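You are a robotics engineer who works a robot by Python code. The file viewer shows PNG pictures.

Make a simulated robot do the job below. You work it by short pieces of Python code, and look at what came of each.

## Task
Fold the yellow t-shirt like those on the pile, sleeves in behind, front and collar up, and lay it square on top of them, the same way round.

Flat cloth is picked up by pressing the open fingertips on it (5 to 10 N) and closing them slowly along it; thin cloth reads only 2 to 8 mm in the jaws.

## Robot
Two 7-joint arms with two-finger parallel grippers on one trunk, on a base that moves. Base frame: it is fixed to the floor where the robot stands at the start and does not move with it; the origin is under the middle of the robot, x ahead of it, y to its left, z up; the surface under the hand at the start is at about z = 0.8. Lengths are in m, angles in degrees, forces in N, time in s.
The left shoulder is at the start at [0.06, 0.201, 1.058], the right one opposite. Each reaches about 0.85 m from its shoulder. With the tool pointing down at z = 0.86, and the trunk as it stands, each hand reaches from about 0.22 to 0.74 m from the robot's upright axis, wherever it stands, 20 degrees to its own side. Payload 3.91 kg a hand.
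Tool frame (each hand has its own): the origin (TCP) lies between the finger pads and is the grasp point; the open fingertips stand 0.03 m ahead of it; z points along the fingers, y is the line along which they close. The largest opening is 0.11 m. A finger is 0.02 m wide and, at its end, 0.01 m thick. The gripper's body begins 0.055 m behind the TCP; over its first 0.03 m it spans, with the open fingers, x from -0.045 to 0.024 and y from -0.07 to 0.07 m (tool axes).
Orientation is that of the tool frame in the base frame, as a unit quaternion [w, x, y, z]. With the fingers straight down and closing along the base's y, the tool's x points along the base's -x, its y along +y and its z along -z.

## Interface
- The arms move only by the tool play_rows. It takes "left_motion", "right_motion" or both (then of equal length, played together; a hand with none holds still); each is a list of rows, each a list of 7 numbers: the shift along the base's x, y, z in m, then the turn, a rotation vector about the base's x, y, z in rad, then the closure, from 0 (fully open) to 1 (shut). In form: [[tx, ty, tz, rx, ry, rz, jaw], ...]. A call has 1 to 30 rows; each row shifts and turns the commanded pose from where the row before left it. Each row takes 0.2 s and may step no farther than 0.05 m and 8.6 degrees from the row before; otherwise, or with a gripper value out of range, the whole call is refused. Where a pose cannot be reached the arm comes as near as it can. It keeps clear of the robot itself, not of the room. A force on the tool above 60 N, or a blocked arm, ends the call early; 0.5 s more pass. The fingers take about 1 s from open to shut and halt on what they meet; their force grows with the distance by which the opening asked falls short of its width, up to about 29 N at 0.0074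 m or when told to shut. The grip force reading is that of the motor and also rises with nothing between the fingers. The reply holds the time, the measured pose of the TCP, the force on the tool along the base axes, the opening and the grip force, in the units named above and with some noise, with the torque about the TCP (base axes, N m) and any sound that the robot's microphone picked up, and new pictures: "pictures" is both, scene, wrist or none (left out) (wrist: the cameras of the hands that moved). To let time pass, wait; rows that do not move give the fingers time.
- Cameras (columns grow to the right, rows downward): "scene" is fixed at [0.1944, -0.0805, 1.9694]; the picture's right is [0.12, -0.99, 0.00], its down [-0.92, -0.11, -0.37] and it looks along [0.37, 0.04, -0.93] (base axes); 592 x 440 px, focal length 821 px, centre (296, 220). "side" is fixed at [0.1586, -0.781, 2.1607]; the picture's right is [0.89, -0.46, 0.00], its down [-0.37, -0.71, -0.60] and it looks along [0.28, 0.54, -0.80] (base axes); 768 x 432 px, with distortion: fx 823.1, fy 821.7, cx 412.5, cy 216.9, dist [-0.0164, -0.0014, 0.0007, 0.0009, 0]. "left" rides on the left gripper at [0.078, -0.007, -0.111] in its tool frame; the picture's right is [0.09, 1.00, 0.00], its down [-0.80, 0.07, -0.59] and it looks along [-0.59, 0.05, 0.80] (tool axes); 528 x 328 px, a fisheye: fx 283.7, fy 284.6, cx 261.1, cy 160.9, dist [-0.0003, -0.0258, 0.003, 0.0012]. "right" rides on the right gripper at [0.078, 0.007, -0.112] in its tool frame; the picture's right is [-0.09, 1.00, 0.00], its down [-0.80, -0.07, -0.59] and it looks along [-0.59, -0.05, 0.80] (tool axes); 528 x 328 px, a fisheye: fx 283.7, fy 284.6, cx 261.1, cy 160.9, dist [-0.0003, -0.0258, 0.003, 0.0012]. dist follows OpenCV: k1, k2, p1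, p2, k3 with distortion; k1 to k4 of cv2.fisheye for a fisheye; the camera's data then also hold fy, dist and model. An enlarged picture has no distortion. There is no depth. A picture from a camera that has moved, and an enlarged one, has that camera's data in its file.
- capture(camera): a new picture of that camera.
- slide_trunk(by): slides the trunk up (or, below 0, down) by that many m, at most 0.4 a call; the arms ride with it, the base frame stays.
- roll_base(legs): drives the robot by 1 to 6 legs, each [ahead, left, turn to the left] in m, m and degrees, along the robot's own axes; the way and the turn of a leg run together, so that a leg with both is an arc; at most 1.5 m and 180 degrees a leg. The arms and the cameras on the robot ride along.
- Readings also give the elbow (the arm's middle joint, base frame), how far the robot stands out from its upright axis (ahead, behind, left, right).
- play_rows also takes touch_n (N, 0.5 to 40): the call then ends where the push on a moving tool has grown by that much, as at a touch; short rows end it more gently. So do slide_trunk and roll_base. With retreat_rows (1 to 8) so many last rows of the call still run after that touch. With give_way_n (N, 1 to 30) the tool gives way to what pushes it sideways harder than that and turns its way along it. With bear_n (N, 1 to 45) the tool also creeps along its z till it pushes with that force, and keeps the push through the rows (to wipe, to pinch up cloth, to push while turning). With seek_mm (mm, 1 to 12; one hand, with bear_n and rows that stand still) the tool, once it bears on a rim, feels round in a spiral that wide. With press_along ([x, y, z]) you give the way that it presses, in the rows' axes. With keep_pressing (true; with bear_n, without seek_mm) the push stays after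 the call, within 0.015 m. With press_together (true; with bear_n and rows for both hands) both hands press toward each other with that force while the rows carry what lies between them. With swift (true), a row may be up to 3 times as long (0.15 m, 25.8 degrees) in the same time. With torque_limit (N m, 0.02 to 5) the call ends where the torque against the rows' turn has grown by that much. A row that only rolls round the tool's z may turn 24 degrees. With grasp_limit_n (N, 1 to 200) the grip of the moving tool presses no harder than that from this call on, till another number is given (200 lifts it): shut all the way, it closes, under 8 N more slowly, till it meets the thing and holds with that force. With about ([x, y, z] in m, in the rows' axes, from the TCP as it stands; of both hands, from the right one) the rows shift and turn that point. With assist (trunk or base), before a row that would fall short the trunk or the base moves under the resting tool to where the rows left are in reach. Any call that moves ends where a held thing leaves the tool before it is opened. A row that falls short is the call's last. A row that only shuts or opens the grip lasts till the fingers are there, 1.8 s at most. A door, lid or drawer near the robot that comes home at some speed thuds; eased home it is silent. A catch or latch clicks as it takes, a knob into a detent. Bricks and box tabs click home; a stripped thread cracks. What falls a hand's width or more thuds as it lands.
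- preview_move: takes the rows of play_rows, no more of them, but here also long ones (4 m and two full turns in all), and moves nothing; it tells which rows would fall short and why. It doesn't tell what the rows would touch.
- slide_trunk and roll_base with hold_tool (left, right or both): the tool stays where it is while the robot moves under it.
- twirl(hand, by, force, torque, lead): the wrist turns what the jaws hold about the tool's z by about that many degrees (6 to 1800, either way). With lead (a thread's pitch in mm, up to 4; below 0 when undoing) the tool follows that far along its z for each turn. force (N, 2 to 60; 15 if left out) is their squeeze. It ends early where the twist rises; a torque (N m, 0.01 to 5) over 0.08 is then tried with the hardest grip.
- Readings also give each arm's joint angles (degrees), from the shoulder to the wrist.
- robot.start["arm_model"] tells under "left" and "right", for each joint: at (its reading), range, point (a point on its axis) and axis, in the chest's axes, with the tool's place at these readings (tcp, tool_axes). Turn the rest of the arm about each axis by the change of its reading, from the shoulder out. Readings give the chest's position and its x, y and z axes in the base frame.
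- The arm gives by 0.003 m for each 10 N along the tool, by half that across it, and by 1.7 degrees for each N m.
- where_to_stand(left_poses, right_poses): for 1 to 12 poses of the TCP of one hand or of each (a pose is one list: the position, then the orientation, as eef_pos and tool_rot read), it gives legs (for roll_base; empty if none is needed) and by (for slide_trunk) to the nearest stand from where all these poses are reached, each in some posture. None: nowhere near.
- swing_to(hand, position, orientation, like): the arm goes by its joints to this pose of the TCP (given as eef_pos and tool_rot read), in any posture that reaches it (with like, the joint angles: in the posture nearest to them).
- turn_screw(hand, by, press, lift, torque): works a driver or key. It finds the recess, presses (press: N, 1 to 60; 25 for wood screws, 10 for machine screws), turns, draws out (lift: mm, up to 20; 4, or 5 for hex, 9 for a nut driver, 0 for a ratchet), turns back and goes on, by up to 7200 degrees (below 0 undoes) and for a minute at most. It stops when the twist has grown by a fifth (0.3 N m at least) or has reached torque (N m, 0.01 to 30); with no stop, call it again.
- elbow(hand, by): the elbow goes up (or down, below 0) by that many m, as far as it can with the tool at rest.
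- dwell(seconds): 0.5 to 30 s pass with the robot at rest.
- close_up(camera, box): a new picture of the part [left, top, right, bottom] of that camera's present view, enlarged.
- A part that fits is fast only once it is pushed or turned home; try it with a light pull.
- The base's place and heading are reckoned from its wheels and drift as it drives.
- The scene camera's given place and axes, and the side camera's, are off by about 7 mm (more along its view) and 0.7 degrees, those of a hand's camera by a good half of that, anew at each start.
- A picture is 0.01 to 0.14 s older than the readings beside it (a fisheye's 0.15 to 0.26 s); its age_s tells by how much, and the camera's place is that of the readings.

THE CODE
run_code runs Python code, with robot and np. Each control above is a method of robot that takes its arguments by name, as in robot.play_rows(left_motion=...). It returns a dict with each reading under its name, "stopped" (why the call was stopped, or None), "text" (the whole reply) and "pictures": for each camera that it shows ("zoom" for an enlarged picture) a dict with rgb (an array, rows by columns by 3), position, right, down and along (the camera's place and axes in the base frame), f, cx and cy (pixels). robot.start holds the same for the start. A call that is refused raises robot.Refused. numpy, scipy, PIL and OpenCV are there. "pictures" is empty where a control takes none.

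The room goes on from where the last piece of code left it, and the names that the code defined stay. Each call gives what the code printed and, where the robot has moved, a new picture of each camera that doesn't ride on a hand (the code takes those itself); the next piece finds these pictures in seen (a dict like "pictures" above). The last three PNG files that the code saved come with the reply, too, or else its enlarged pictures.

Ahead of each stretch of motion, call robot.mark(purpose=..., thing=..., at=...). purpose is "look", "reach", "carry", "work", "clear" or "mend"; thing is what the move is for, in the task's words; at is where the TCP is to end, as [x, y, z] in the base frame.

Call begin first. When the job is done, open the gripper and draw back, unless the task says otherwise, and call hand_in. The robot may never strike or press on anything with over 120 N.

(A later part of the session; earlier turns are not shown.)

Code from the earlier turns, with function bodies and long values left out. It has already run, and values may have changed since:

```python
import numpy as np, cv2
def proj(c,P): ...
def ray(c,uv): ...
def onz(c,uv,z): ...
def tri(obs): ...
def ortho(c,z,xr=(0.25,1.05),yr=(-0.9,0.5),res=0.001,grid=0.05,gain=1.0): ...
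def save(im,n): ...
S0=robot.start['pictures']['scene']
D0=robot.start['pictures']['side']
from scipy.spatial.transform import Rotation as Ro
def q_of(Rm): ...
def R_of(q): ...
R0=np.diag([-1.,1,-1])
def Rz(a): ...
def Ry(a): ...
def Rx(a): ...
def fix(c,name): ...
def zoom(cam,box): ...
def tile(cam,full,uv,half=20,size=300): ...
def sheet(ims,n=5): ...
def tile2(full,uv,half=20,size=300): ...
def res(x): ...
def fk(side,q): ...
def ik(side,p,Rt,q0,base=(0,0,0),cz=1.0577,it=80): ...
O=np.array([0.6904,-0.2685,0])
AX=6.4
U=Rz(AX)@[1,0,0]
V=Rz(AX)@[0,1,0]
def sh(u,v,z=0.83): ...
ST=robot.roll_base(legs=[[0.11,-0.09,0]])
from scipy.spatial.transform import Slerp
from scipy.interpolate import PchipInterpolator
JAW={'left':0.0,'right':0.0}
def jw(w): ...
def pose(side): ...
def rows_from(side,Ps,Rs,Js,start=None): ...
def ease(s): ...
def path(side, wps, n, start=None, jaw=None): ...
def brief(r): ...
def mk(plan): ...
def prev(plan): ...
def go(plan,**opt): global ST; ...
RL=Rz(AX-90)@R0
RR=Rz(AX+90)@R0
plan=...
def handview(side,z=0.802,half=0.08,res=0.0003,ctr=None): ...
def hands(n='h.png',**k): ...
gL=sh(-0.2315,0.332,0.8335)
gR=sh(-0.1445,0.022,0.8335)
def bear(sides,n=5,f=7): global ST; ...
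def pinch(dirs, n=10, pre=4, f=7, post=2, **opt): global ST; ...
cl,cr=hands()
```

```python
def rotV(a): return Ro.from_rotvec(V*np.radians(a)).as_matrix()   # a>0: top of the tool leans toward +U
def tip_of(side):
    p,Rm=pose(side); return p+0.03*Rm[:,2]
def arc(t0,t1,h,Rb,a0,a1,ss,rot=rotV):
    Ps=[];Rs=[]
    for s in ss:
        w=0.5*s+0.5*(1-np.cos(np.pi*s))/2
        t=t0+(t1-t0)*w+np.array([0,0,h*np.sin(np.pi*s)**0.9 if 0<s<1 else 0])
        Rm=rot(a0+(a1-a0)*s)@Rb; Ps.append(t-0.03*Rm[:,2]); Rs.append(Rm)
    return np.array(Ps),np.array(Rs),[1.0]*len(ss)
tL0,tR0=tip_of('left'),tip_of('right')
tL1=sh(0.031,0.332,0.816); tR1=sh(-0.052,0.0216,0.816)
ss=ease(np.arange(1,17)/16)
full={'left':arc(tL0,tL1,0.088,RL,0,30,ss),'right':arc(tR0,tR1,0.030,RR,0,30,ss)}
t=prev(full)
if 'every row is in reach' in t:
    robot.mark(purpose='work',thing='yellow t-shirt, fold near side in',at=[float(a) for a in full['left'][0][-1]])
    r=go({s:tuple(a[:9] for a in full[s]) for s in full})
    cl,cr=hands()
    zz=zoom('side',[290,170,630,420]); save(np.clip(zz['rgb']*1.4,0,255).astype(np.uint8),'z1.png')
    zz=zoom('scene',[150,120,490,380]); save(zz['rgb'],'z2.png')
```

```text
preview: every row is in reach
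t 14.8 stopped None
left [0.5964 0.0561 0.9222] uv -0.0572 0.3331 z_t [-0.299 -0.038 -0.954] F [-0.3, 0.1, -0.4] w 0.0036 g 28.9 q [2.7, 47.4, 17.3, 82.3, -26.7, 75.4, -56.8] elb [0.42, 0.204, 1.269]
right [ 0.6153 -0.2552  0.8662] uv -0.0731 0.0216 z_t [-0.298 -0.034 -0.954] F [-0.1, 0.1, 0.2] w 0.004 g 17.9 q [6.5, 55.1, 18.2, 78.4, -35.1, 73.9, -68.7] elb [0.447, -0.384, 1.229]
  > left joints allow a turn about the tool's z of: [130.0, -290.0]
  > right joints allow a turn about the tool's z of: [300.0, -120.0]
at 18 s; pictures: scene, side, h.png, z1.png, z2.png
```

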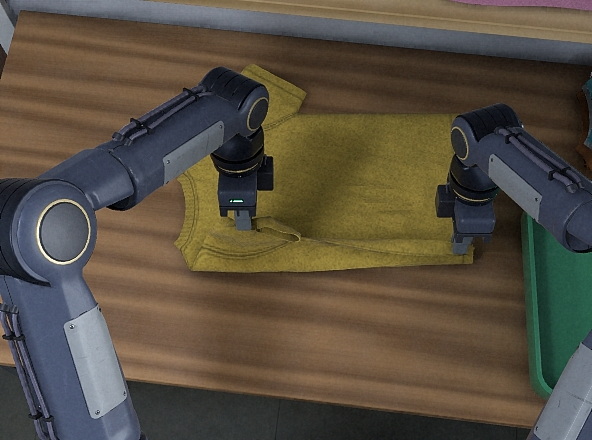

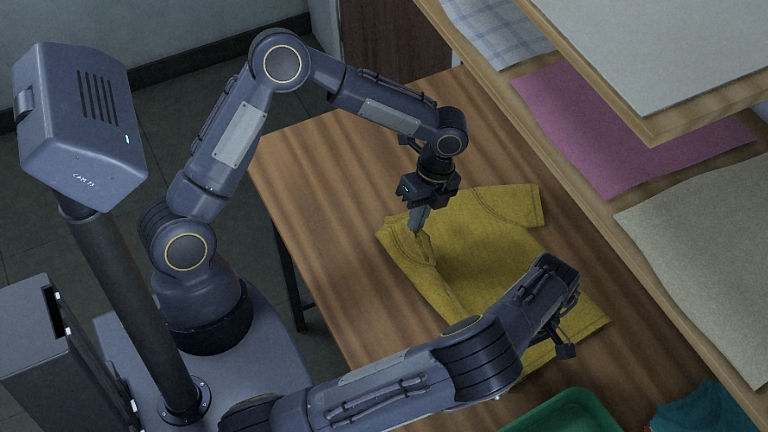

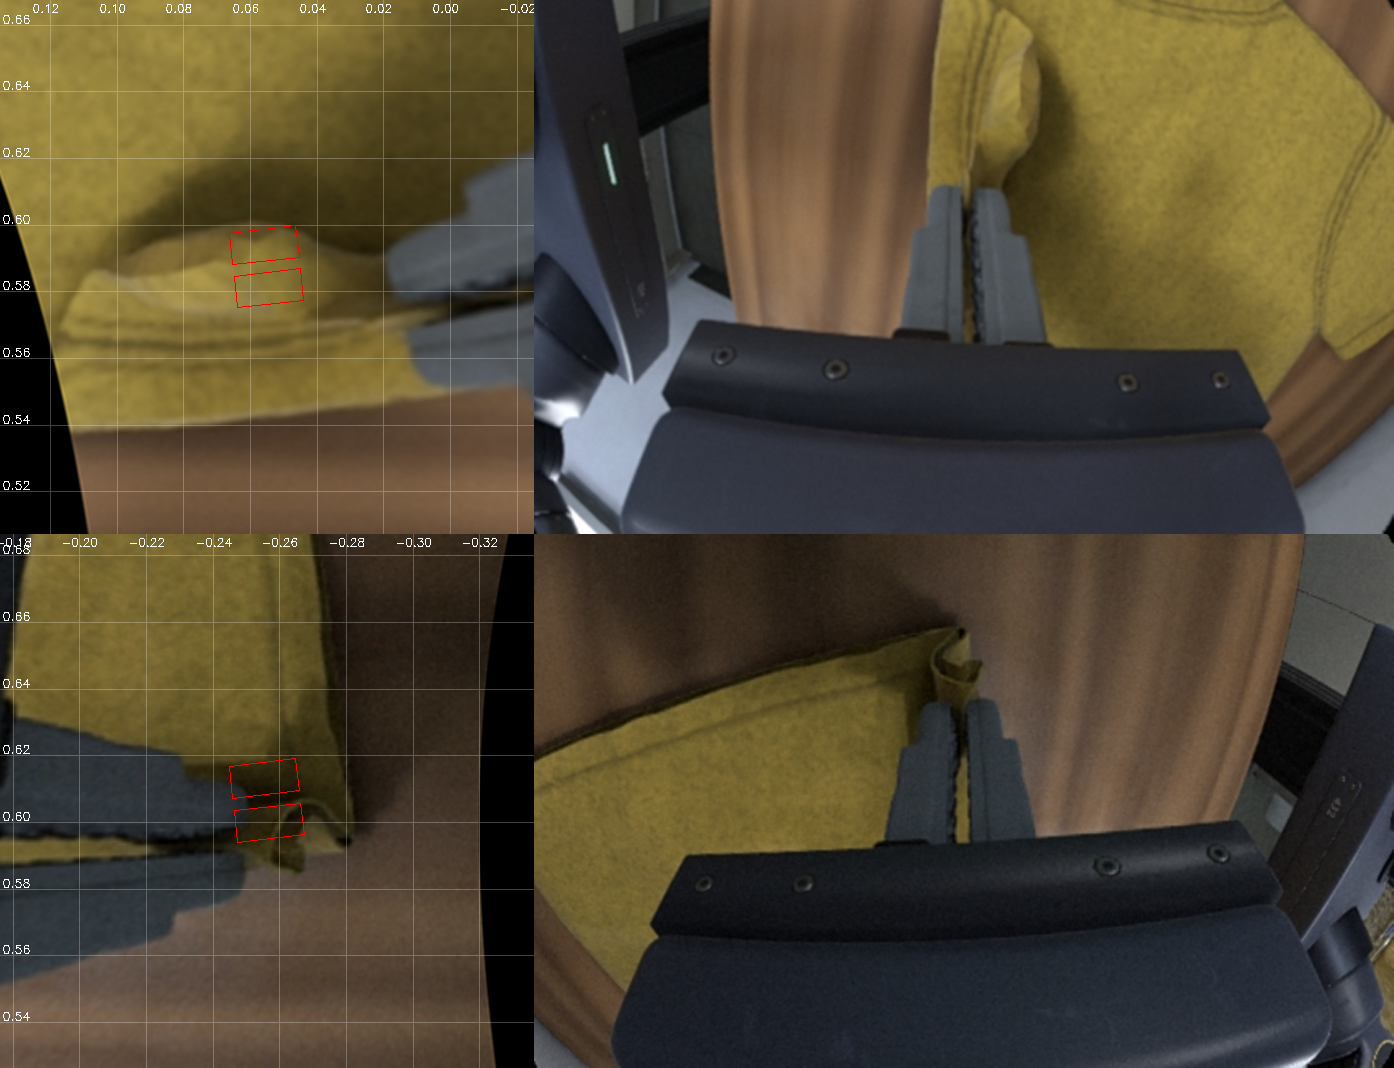

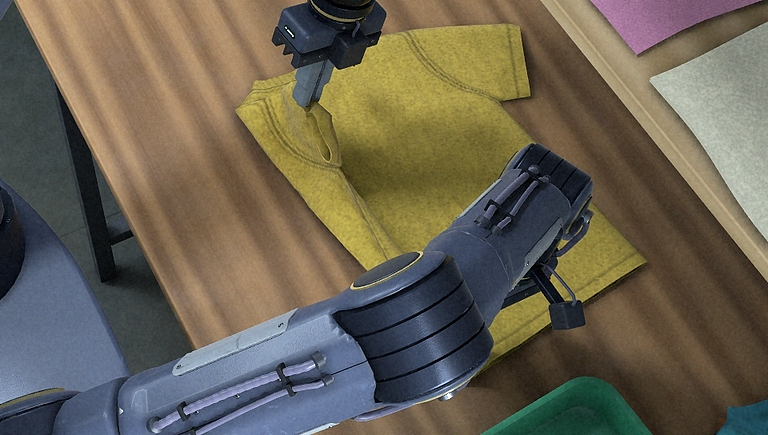

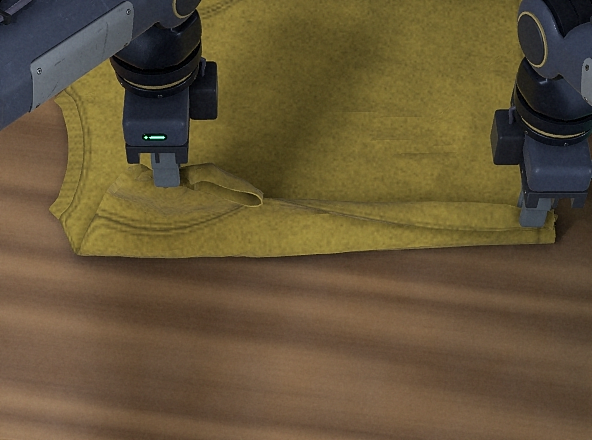

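```python
r=go({s:tuple(a[9:] for a in full[s]) for s in full})
def shirtview(cam='scene',z=0.805,ur=(-0.2,0.3),vr=(-0.05,0.5),res=0.0006,gain=1.25,lines=(-0.086,0.086),org=None):
    org=O if org is None else org
    full_=fix(S0 if cam=='scene' else D0,cam)
    us=np.arange(ur[1],ur[0],-res); vs=np.arange(vr[1],vr[0],-res)
    A,B=np.meshgrid(us,vs,indexing='ij'); P=org+A[...,None]*U+B[...,None]*V+[0,0,z]
    uv=proj(full_,P); H,W=full_['rgb'].shape[:2]
    out=np.zeros(P.shape,np.uint8)
    nr=max(1,int(round(len(us)/380))); nc=max(1,int(round(len(vs)/480)))
    for ri in np.array_split(np.arange(len(us)),nr):
        for ci in np.array_split(np.arange(len(vs)),nc):
            sl=(slice(ri[0],ri[-1]+1),slice(ci[0],ci[-1]+1)); t=uv[sl]
            box=[max(0,t[...,0].min()-3),max(0,t[...,1].min()-3),min(W,t[...,0].max()+4),min(H,t[...,1].max()+4)]
            if box[2]-box[0]<10 or box[3]-box[1]<10: continue
            c=fix(zoom(cam,box),cam); q=proj(c,P[sl]).astype(np.float32)
            out[sl]=cv2.remap(c['rgb'],q[...,0],q[...,1],cv2.INTER_CUBIC)
    im=np.clip(out*gain,0,255).astype(np.uint8); ov=im.copy()
    for u in np.arange(np.ceil(ur[0]/0.05)*0.05,ur[1],0.05):
        k=int(round((ur[1]-u)/res)); cv2.line(ov,(0,k),(im.shape[1],k),(255,255,255),1); cv2.putText(im,'%.2f'%u,(2,k-2),0,0.4,(255,255,255),1)
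    for v in np.arange(np.ceil(vr[0]/0.05)*0.05,vr[1],0.05):
        k=int(round((vr[1]-v)/res)); cv2.line(ov,(k,0),(k,im.shape[0]),(255,255,255),1); cv2.putText(im,'%.2f'%v,(k-15,12),0,0.4,(255,255,255),1)
    for u in lines:
        k=int(round((ur[1]-u)/res)); cv2.line(ov,(0,k),(im.shape[1],k),(255,0,0),1)
    return cv2.addWeighted(ov,0.3,im,0.7,0)
cl,cr=hands()
save(shirtview(lines=(-0.09,0.082)),'s.png')
```

```text
t 22.3 stopped None
left [0.6997 0.0662 0.8424] uv 0.0466 0.3316 z_t [-0.498 -0.058 -0.865] F [-0.3, 0.1, -0.2] w 0.0036 g 28.8 q [1.4, 80.5, 14.3, 29.3, -26.2, 102.5, -71.6] elb [0.505, 0.142, 1.107]
right [ 0.6516 -0.2515  0.8414] uv -0.0367 0.0212 z_t [-0.499 -0.059 -0.865] F [0.1, 0.3, 0.2] w 0.004 g 17.8 q [3.7, 70.8, 16.5, 52.7, -32.5, 93.6, -75.7] elb [0.49, -0.345, 1.155]
  > left joints allow a turn about the tool's z of: [100.0, -250.0]
  > right joints allow a turn about the tool's z of: [280.0, -100.0]
at 23 s; pictures: scene, side, h.png, s.png
```

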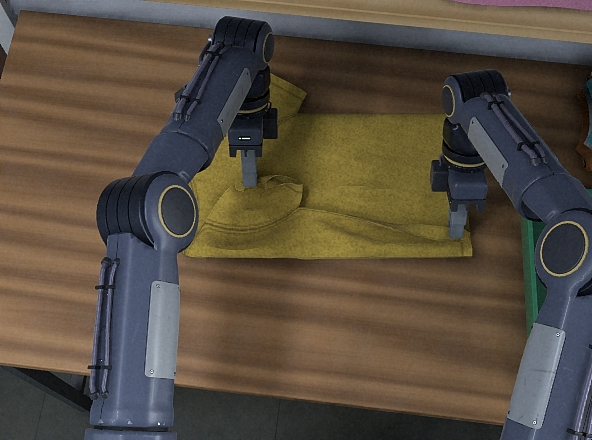

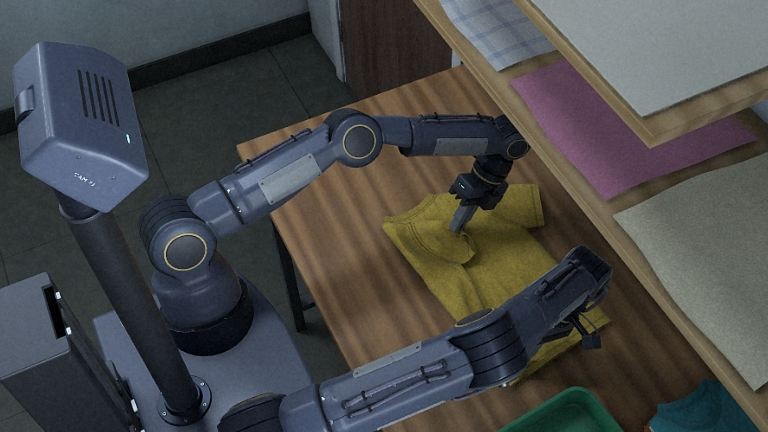

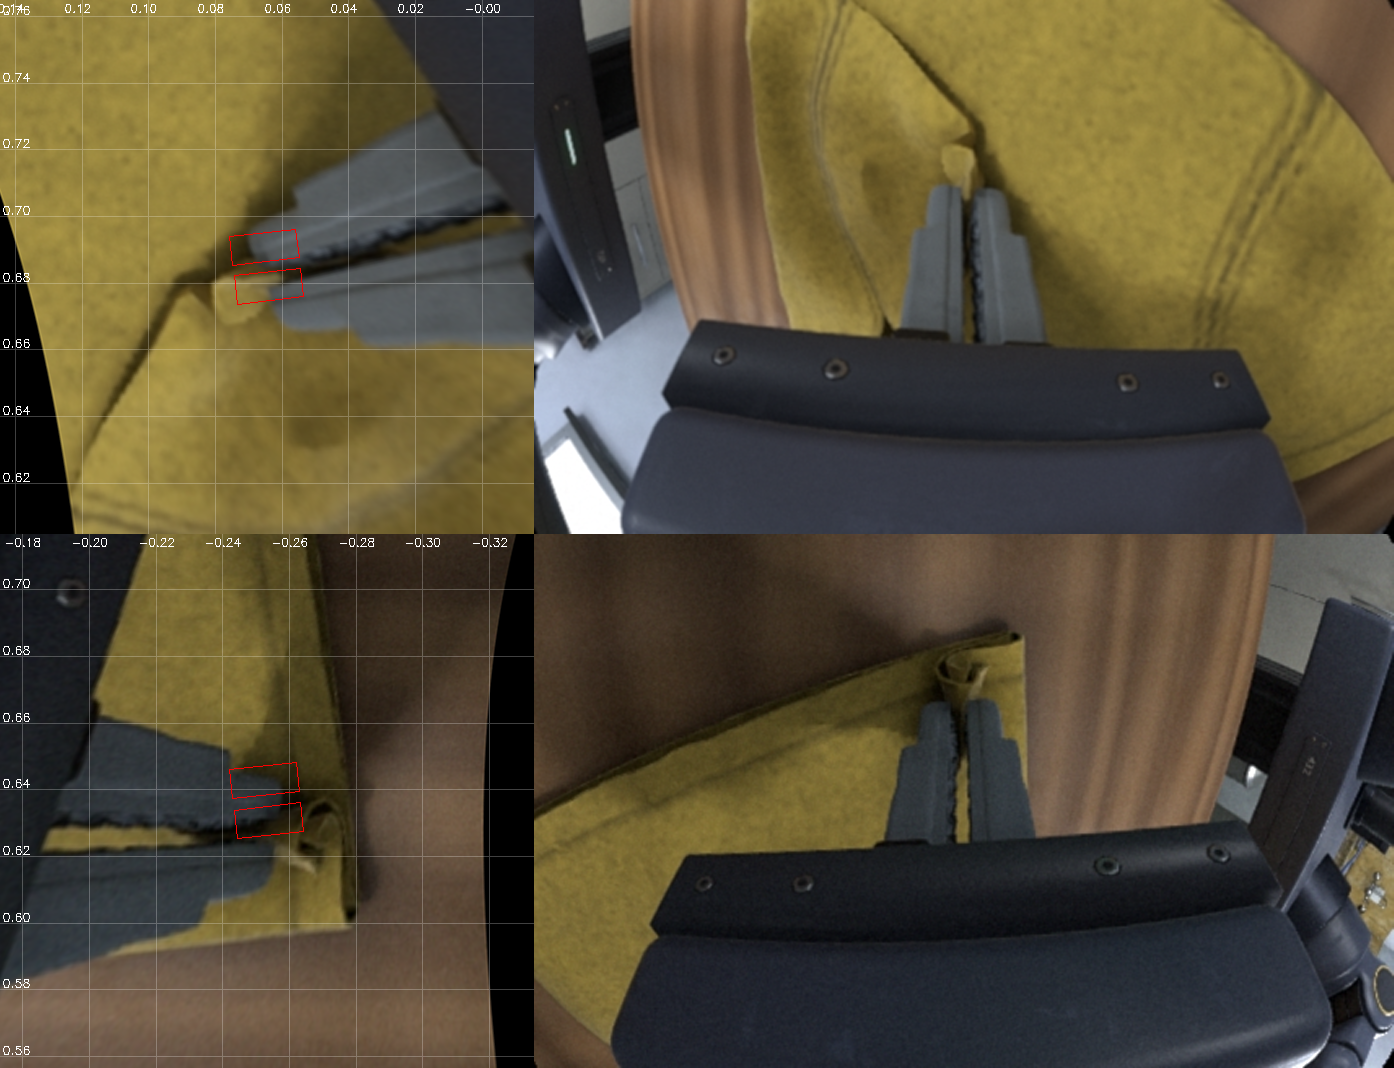

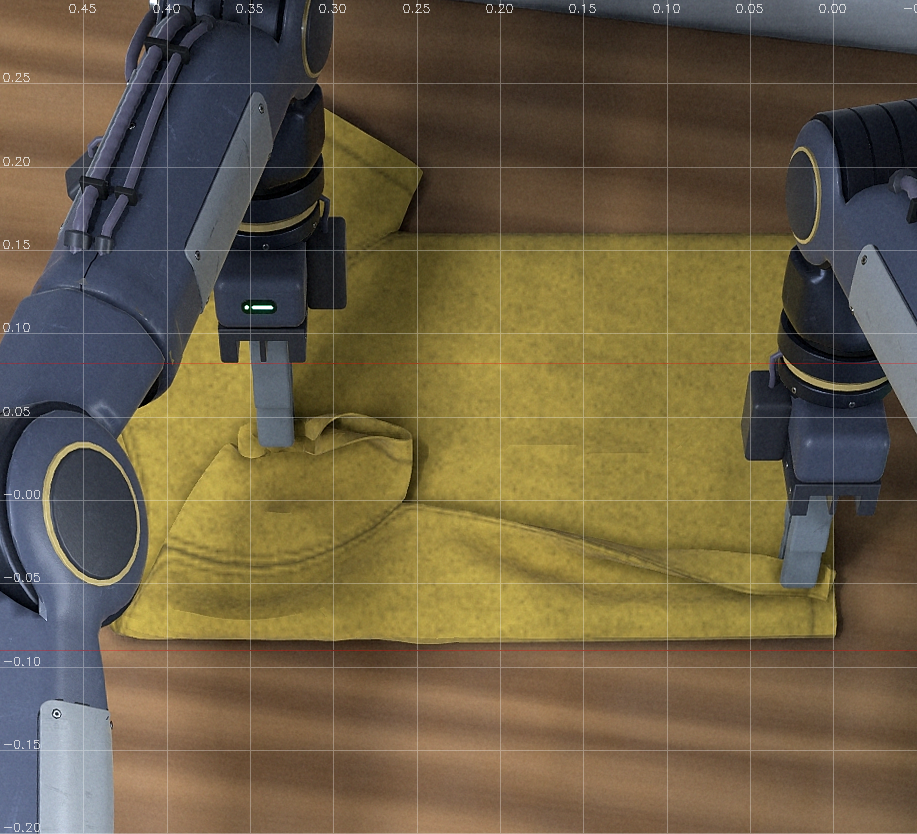

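```python
def release_plan(side,Rb,a0,sgn,back,zr,sweep,rot=rotV,dirv=None,w_end=0.036,rise=0.04,a_end=0,z_sw=0.819):
    # sgn*dirv = inward; tracks the outer finger's tip
    dirv=U if dirv is None else dirv; inw=sgn*dirv
    t0=tip_of(side); Ps=[];Rs=[];Js=[]
    def add(du,z,a,w,wreal=None):
        Rm=rot(a)@Rb; yi=Rm[:,1]*np.sign(Rm[:,1]@inw); wr=w if wreal is None else wreal
        f=t0+inw*du; f[2]=z
        Ps.append(f+yi*max(wr-0.004,0)/2-0.03*Rm[:,2]); Rs.append(Rm); Js.append(jw(w))
    if back:
        add(-back*0.5,t0[2]+0.002,a0,0); add(-back,t0[2]+0.001,a0,0)
    add(-back,t0[2]+0.001,a0,0.012,0.004); add(-back,t0[2]+0.003,a0,0.02,0.008); add(-back,zr,a0,0.02,0.018); add(-back+0.002,zr,a0*0.9,0.02)
    for k in range(1,5):
        s=k/4; add(-back+0.002+sweep*s,zr+(z_sw-zr)*s,a0*0.9+(a0*0.15-a0*0.9)*s,0.02+(w_end-0.02)*s*0.6)
    add(-back+sweep+0.012,z_sw+rise*0.4,a_end,w_end); add(-back+sweep+0.018,z_sw+rise,a_end,w_end)
    return np.array(Ps),np.array(Rs),Js
plan={'left':release_plan('left',RL,30,1,0.013,0.824,0.05,w_end=0.04),'right':release_plan('right',RR,30,1,0.013,0.823,0.045)}
t=prev(plan)
if 'every row is in reach' in t:
    robot.mark(purpose='clear',thing='yellow t-shirt, near flap',at=[float(a) for a in plan['left'][0][-1]])
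    r=go(plan)
    cl,cr=hands(half=0.12,res=0.00045)
    save(shirtview(lines=(-0.0915,0.0805)),'s.png')
    save(shirtview('side',lines=(-0.0915,0.0805),gain=1.5),'s2.png')
```

```text
preview: every row is in reach
t 26.3 stopped None
left [0.7574 0.0719 0.8887] uv 0.1045 0.3308 z_t [-0.     0.003 -1.   ] F [0.0, 0.0, -0.3] w 0.0395 g 0.1 q [-0.3, 63.8, 12.2, 51.5, -33.1, 70.8, -65.2] elb [0.475, 0.165, 1.198]
right [ 0.7026 -0.2453  0.8895] uv 0.0147 0.0217 z_t [-0.002  0.004 -1.   ] F [0.0, -0.1, 0.3] w 0.0359 g 0.1 q [4.0, 55.3, 17.7, 70.4, -38.8, 64.1, -69.8] elb [0.449, -0.372, 1.232]
  > left joints allow a turn about the tool's z of: [110.0, -260.0]
  > right joints allow a turn about the tool's z of: [290.0, -110.0]
at 26 s; pictures: scene, side, h.png, s.png, s2.png
```

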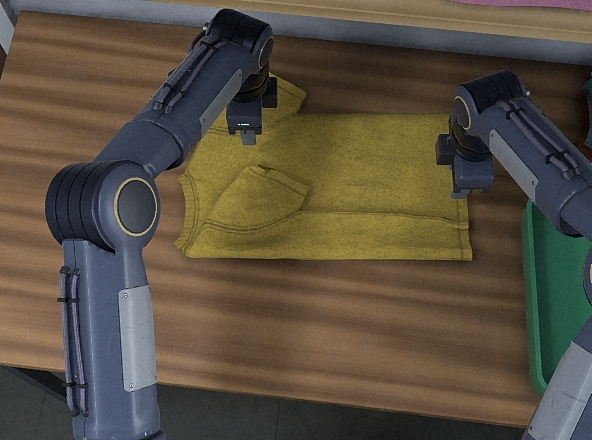

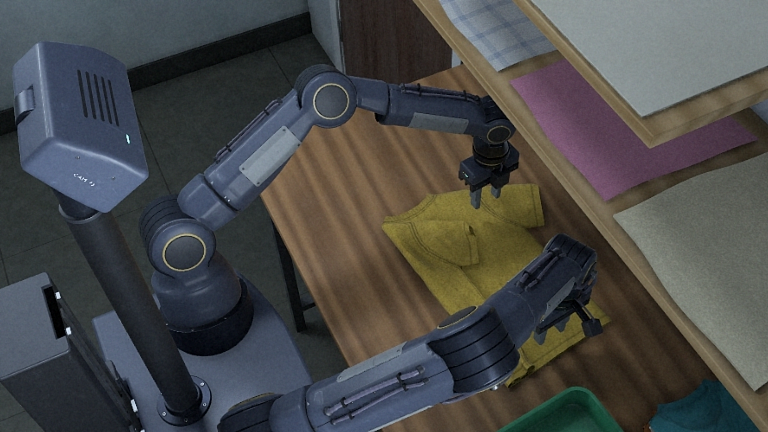

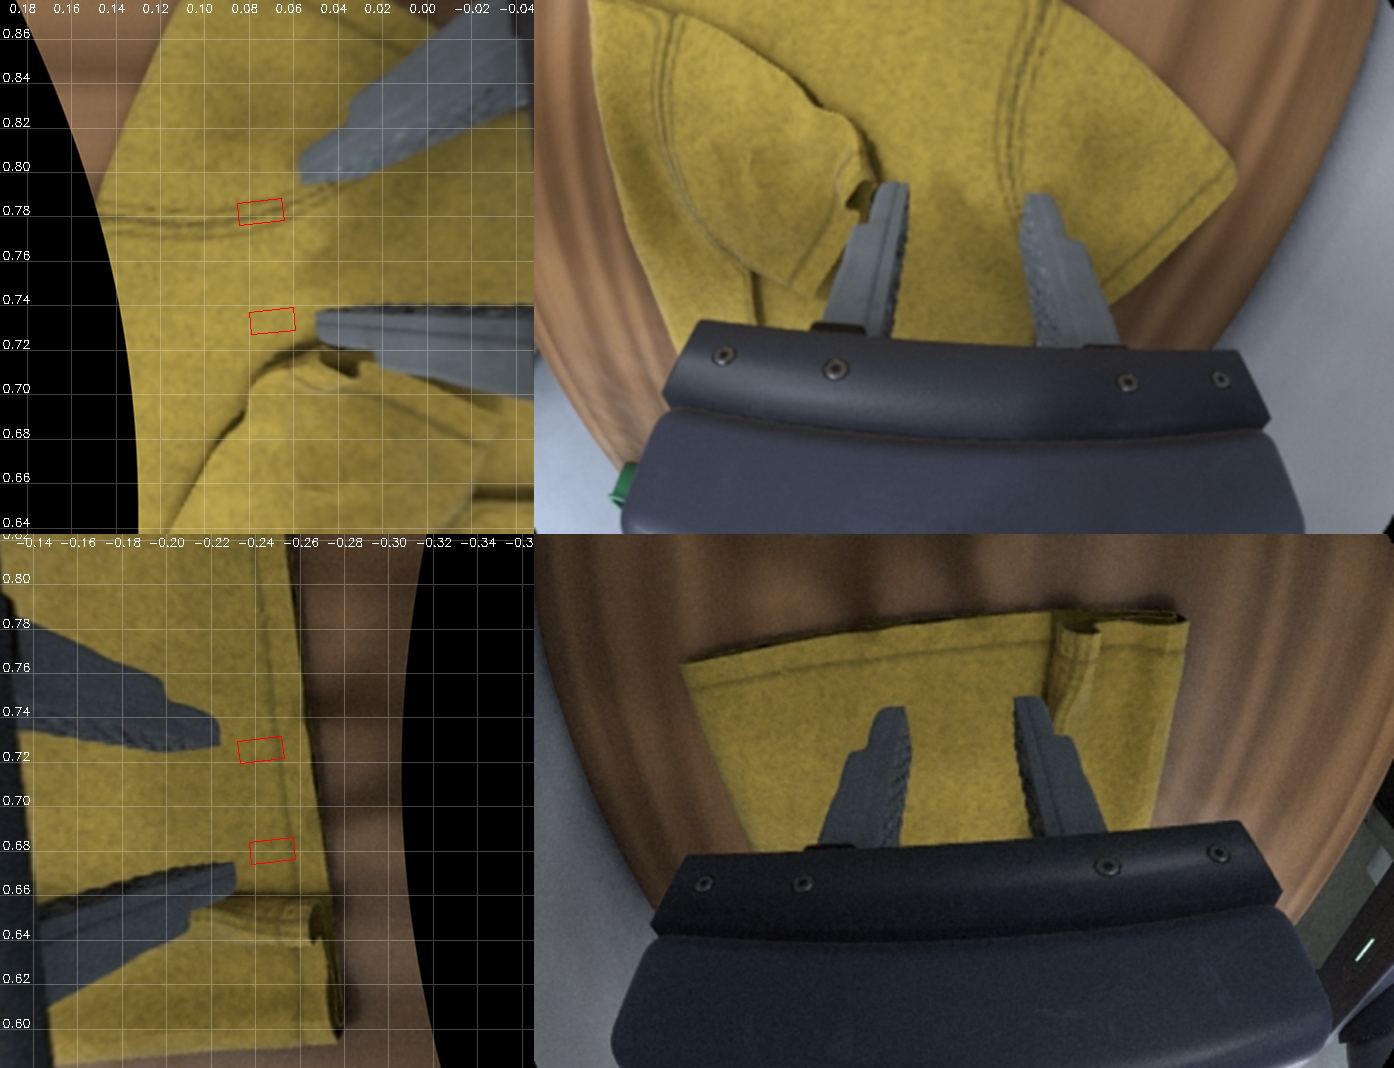

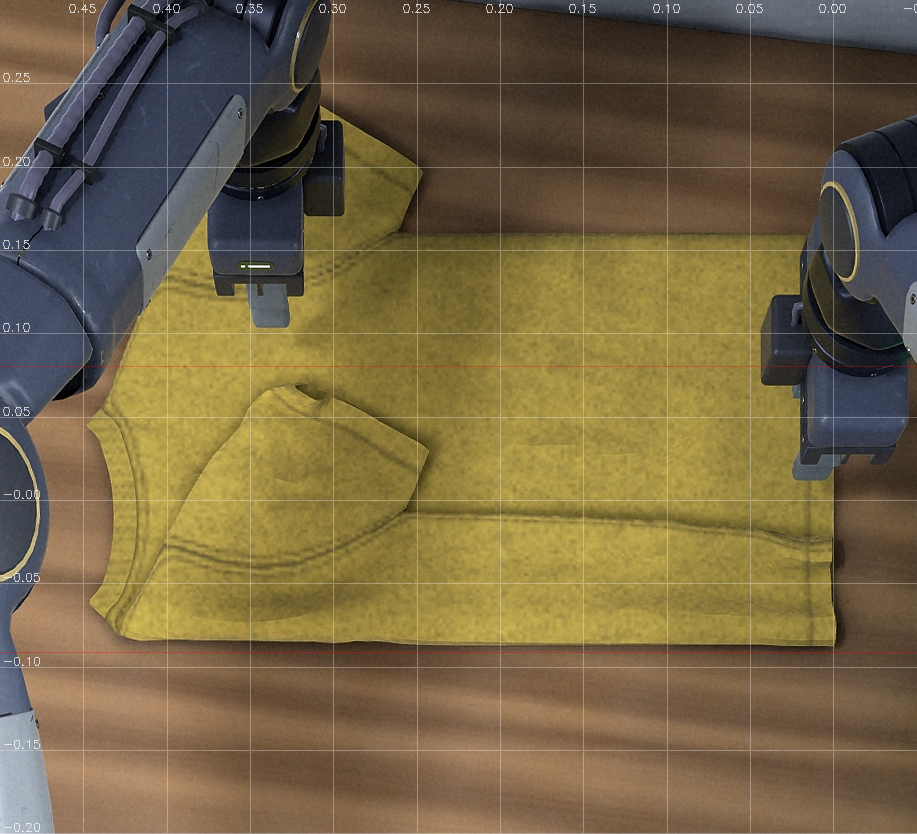

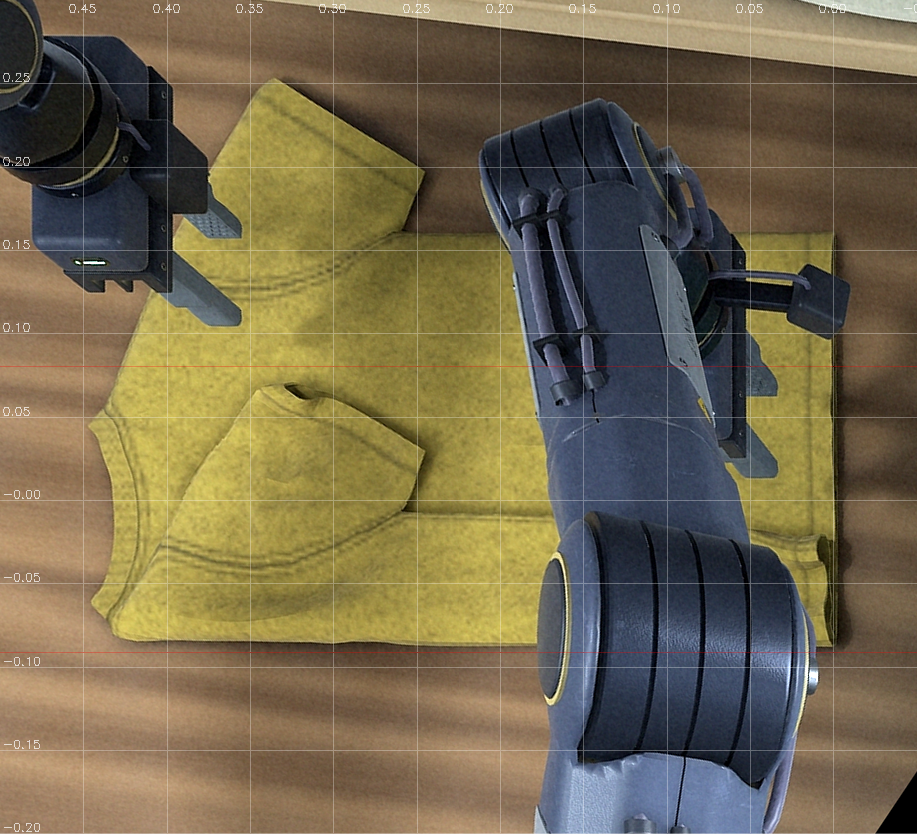

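```python
robot.mark(purpose='reach',thing='yellow t-shirt, far sleeve and hem corner',at=[float(a) for a in sh(0.2245,0.331,0.83)])
ST=robot.roll_base(legs=[[0.054,0.002,-4.8]]); brief(ST); print(ST['robot x, y, heading'],ST['chest position'])
gL=sh(0.2235,0.331,0.852); gR=sh(0.1345,0.022,0.852)
plan={'left':path('left',[(0.7,gL+[-0.012,-0.008,0.018],RL,jw(0.04)),(1,gL,RL,jw(0.04))],7),
      'right':path('right',[(0.7,gR+[-0.012,-0.008,0.018],RR,jw(0.036)),(1,gR,RR,jw(0.036))],7)}
p2={s:(np.vstack([plan[s][0],plan[s][0][-1]-[0,0,0.022]]),np.concatenate([plan[s][1],plan[s][1][-1:]]),list(plan[s][2])+[plan[s][2][-1]]) for s in plan}
t=prev(p2)
if 'every row is in reach' in t:
    r=go(plan); cl,cr=hands()
```

```text
t 27.6 stopped None
left [0.8236 0.0143 0.8878] uv 0.1639 0.2662 z_t [-0.001  0.004 -1.   ] F [-0.1, -0.1, 0.1] w 0.0395 g 0.1 q [-0.2, 63.9, 12.1, 51.4, -33.2, 70.8, -65.2] elb [0.55, 0.131, 1.198]
right [ 0.7413 -0.2973  0.8885] uv 0.0474 -0.0343 z_t [-0.004  0.001 -1.   ] F [0.1, -0.2, 0.4] w 0.0359 g 0.0 q [4.0, 55.4, 17.7, 70.4, -38.8, 64.1, -69.8] elb [0.477, -0.401, 1.232]
[0.1655, -0.0868, -5.0] [0.1695, -0.0879, 1.0577]
preview: every row is in reach
t 29.8 stopped None
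left [0.8758 0.0856 0.8522] uv 0.2237 0.3312 z_t [ 0.001  0.004 -1.   ] F [0.0, -0.1, -0.1] w 0.0395 g 0.1 q [5.3, 75.1, 11.2, 29.2, -32.0, 76.9, -73.5] elb [0.572, 0.138, 1.129]
right [ 0.8216 -0.2312  0.8518] uv 0.1345 0.0224 z_t [ 0.004  0.004 -1.   ] F [0.0, -0.2, 0.3] w 0.0359 g 0.0 q [-4.4, 75.5, 18.0, 39.4, -38.9, 73.4, -77.8] elb [0.533, -0.327, 1.146]
  > left joints allow a turn about the tool's z of: [100.0, -250.0]
  > right joints allow a turn about the tool's z of: [260.0, -100.0]
at 30 s; pictures: scene, side, h.png
```

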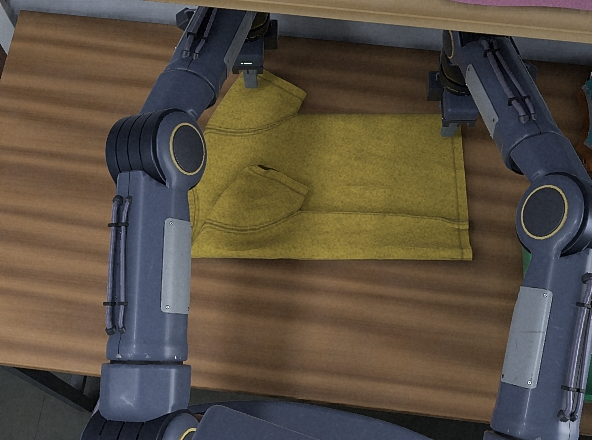

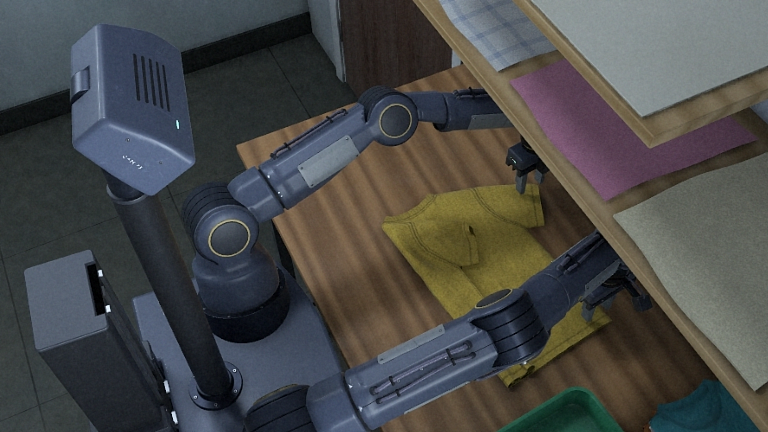

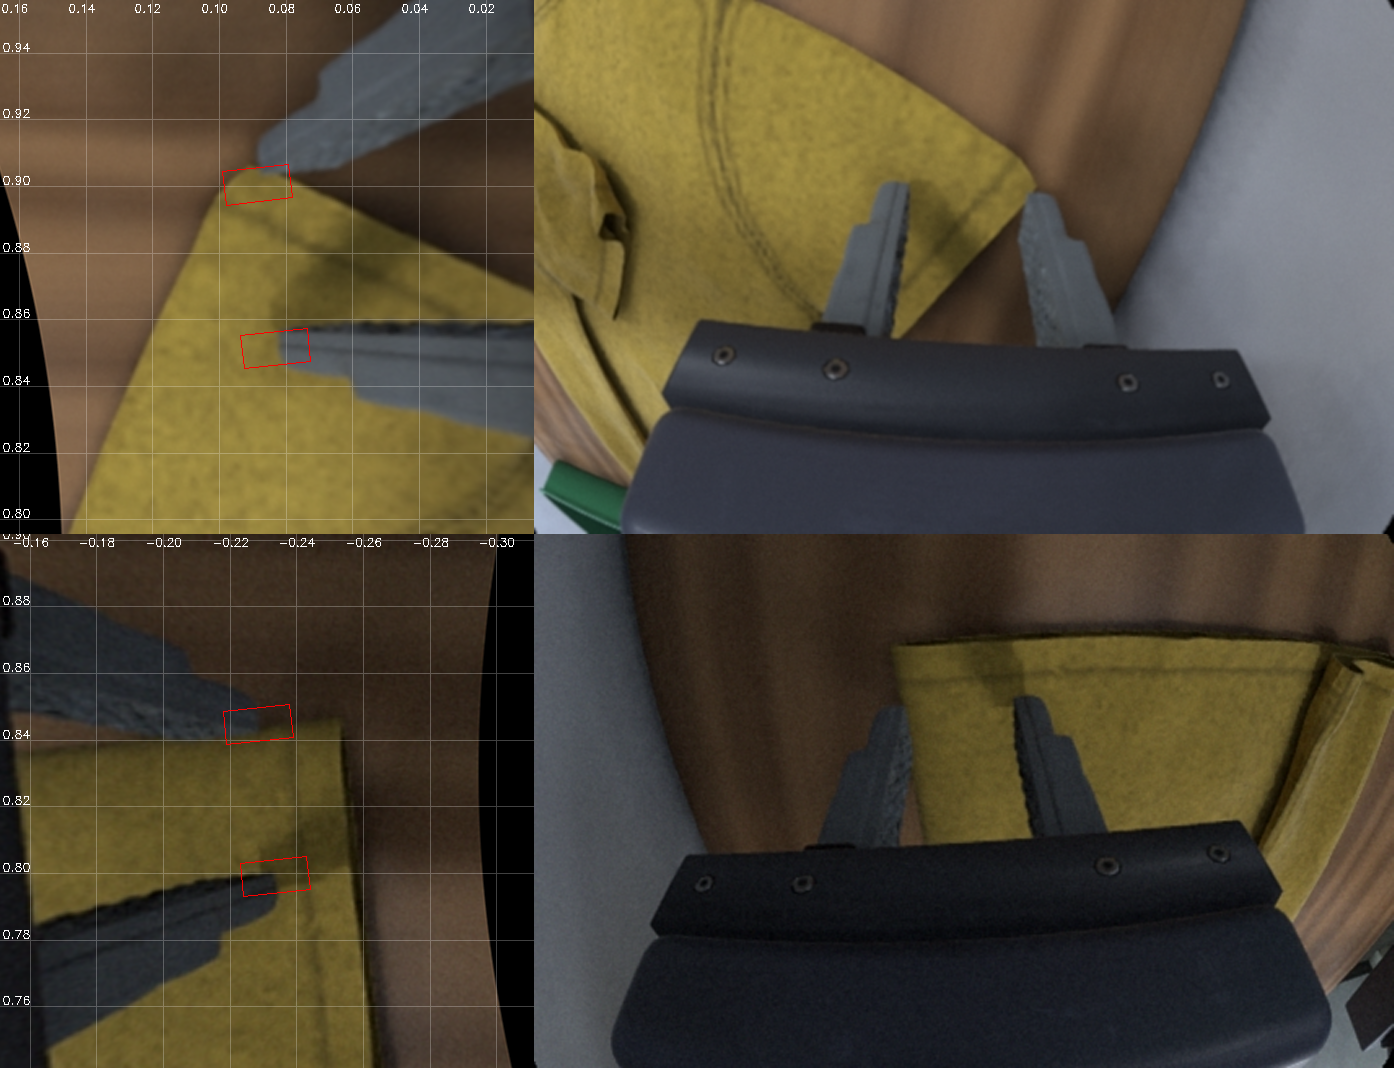

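```python
gL=sh(0.2245,0.332,0.8335); gR=sh(0.133,0.021,0.8335)
r=go({'left':path('left',[(1,gL,RL,JAW['left'])],3),'right':path('right',[(1,gR,RR,JAW['right'])],3)})
pinch({'left':-U*0.020,'right':-U*0.018},pre=4)
cl,cr=hands()
save(shirtview(lines=(-0.085,0.0795)),'s.png')
```

```text
t 30.9 stopped None
left [0.876  0.0859 0.8341] uv 0.2239 0.3315 z_t [ 0.    -0.006 -1.   ] F [-0.1, 0.0, 0.0] w 0.0395 g 0.1 q [6.1, 76.7, 11.2, 28.9, -31.8, 75.3, -73.9] elb [0.574, 0.139, 1.119]
right [ 0.8199 -0.2333  0.8336] uv 0.1326 0.0205 z_t [-0.005 -0.006 -1.   ] F [-0.1, 0.1, 0.4] w 0.0359 g 0.0 q [-4.0, 77.2, 17.4, 39.2, -39.2, 72.4, -77.7] elb [0.535, -0.326, 1.136]
  > left joints allow a turn about the tool's z of: [100.0, -250.0]
  > right joints allow a turn about the tool's z of: [270.0, -100.0]
t 34.6 stopped None
left [0.8586 0.0835 0.8322] uv 0.2064 0.3311 z_t [ 0.002 -0.007 -1.   ] F [1.8, 0.3, 7.3] w 0.0042 g 18.7 q [6.7, 72.3, 10.8, 39.0, -31.9, 70.5, -70.8] elb [0.568, 0.15, 1.141]
right [ 0.8053 -0.235   0.8321] uv 0.1179 0.0205 z_t [-0.001 -0.001 -1.   ] F [1.9, 0.5, 7.3] w 0.004 g 26.3 q [-3.0, 74.1, 17.0, 46.3, -39.4, 68.9, -75.7] elb [0.53, -0.337, 1.151]
  > left joints allow a turn about the tool's z of: [100.0, -260.0]
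  > right joints allow a turn about the tool's z of: [270.0, -100.0]
at 36 s; pictures: scene, side, h.png, s.png
```

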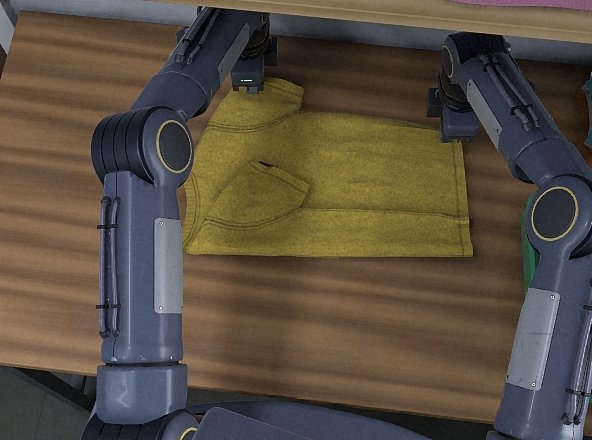

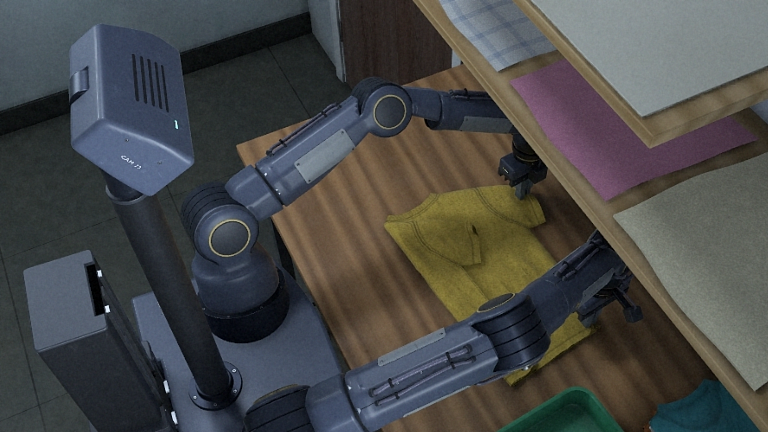

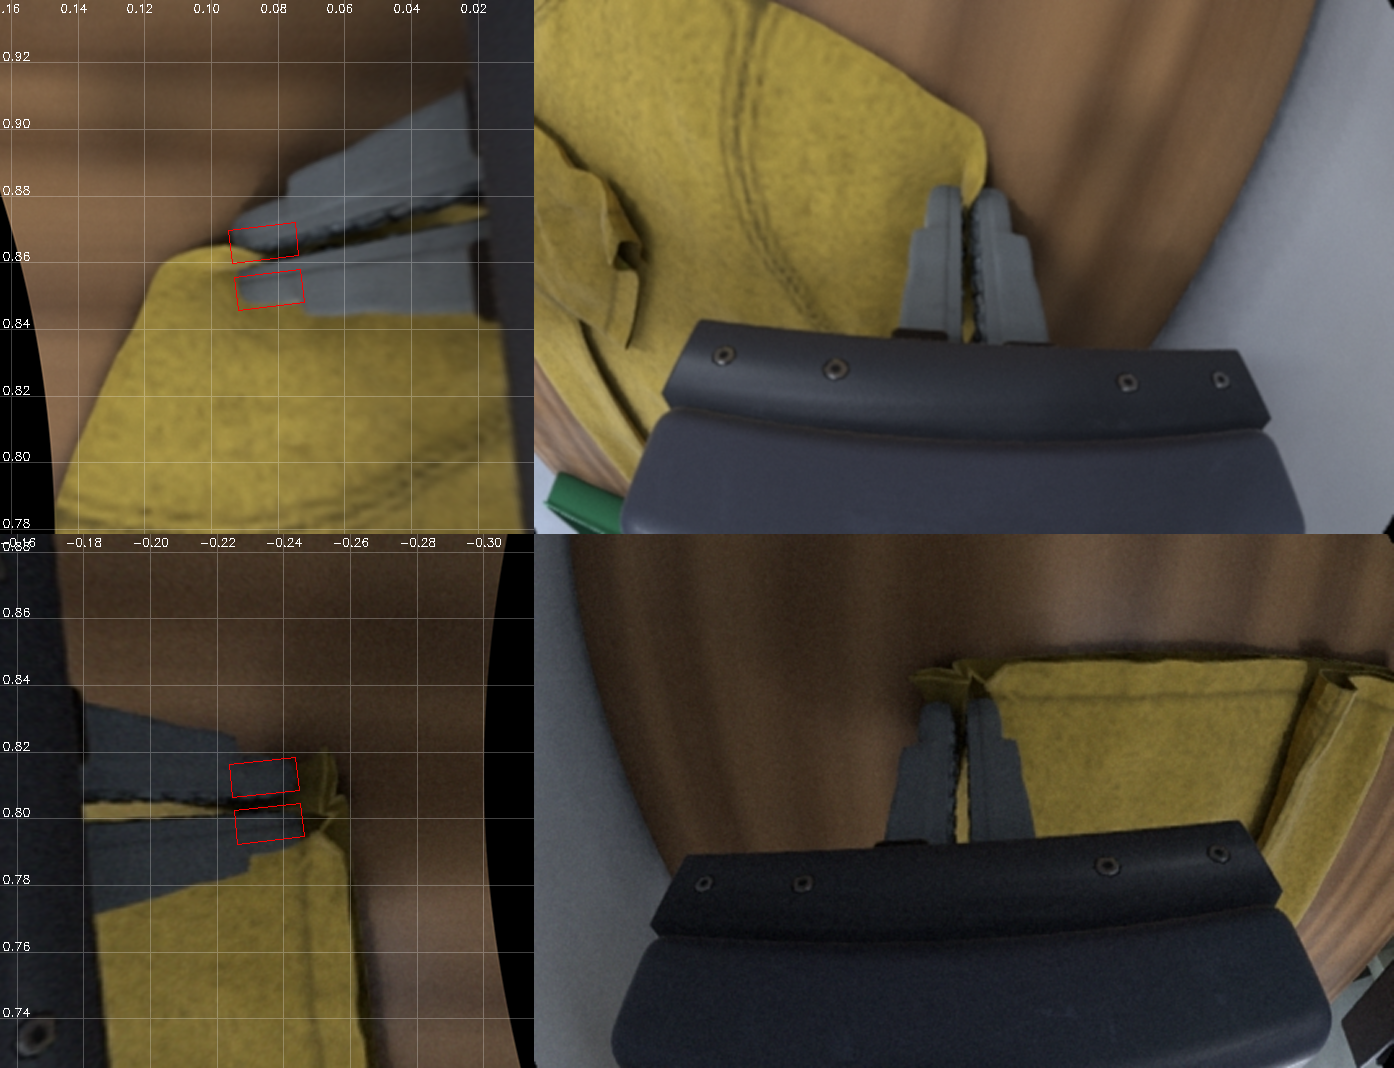

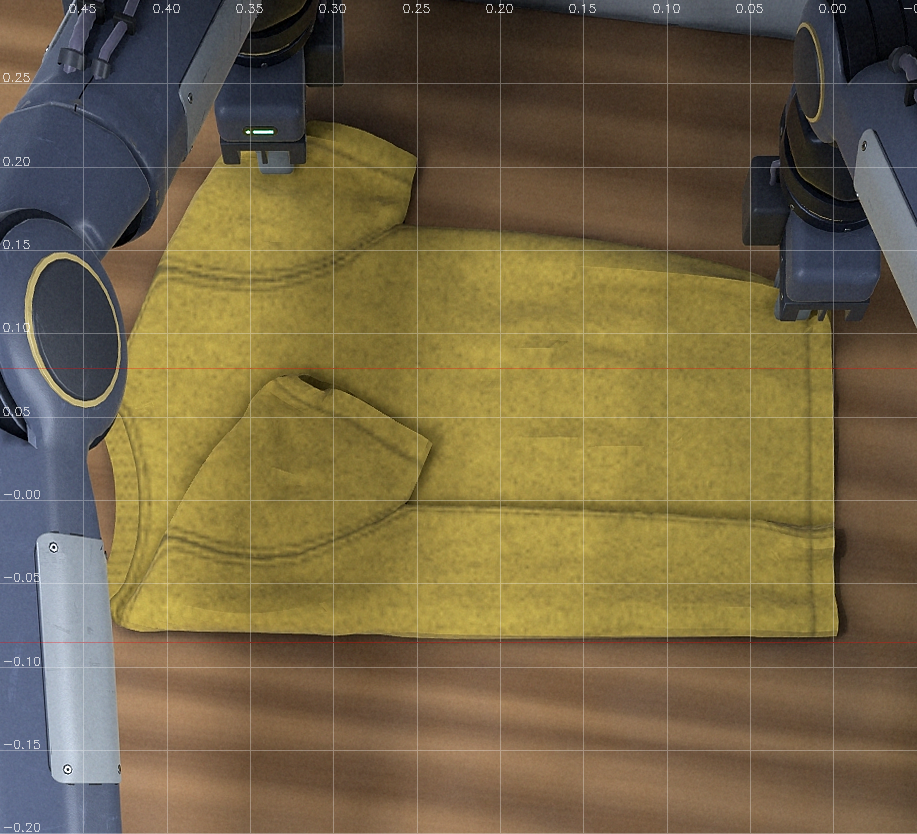

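```python
tL0,tR0=tip_of('left'),tip_of('right')
tL1=sh(-0.020,0.331,0.826); tR1=sh(0.064,0.0205,0.816)
ss=ease(np.arange(1,17)/16)
full={'left':arc(tL0,tL1,0.085,RL,0,-35,ss),'right':arc(tR0,tR1,0.024,RR,0,-35,ss)}
t=prev(full)
if 'every row is in reach' in t:
    robot.mark(purpose='work',thing='yellow t-shirt, fold far side in',at=[float(a) for a in full['left'][0][-1]])
    r=go(full)
    cl,cr=hands()
    save(shirtview(lines=(-0.08,0.086)),'s.png')
    save(shirtview('side',lines=(-0.08,0.086),gain=1.5),'s2.png')
```

```text
preview: every row is in reach
t 40.2 stopped None
left [0.6155 0.057  0.8473] uv -0.0382 0.3318 z_t [ 0.567  0.067 -0.821] F [0.3, -0.5, 0.1] w 0.004 g 18.3 q [-12.2, 41.1, -7.4, 132.1, -136.6, 34.6, 58.2] elb [0.463, 0.132, 1.314]
right [ 0.7327 -0.2431  0.8371] uv 0.0449 0.0205 z_t [ 0.571  0.063 -0.819] F [-0.1, -0.1, 0.9] w 0.0036 g 26.3 q [-37.3, 62.1, -41.5, 101.8, -59.8, -14.7, -20.7] elb [0.455, -0.199, 1.269]
  > left joints allow a turn about the tool's z of: [270.0, -200.0]
  > right joints allow a turn about the tool's z of: [360.0, -200.0]
at 42 s; pictures: scene, side, h.png, s.png, s2.png
```

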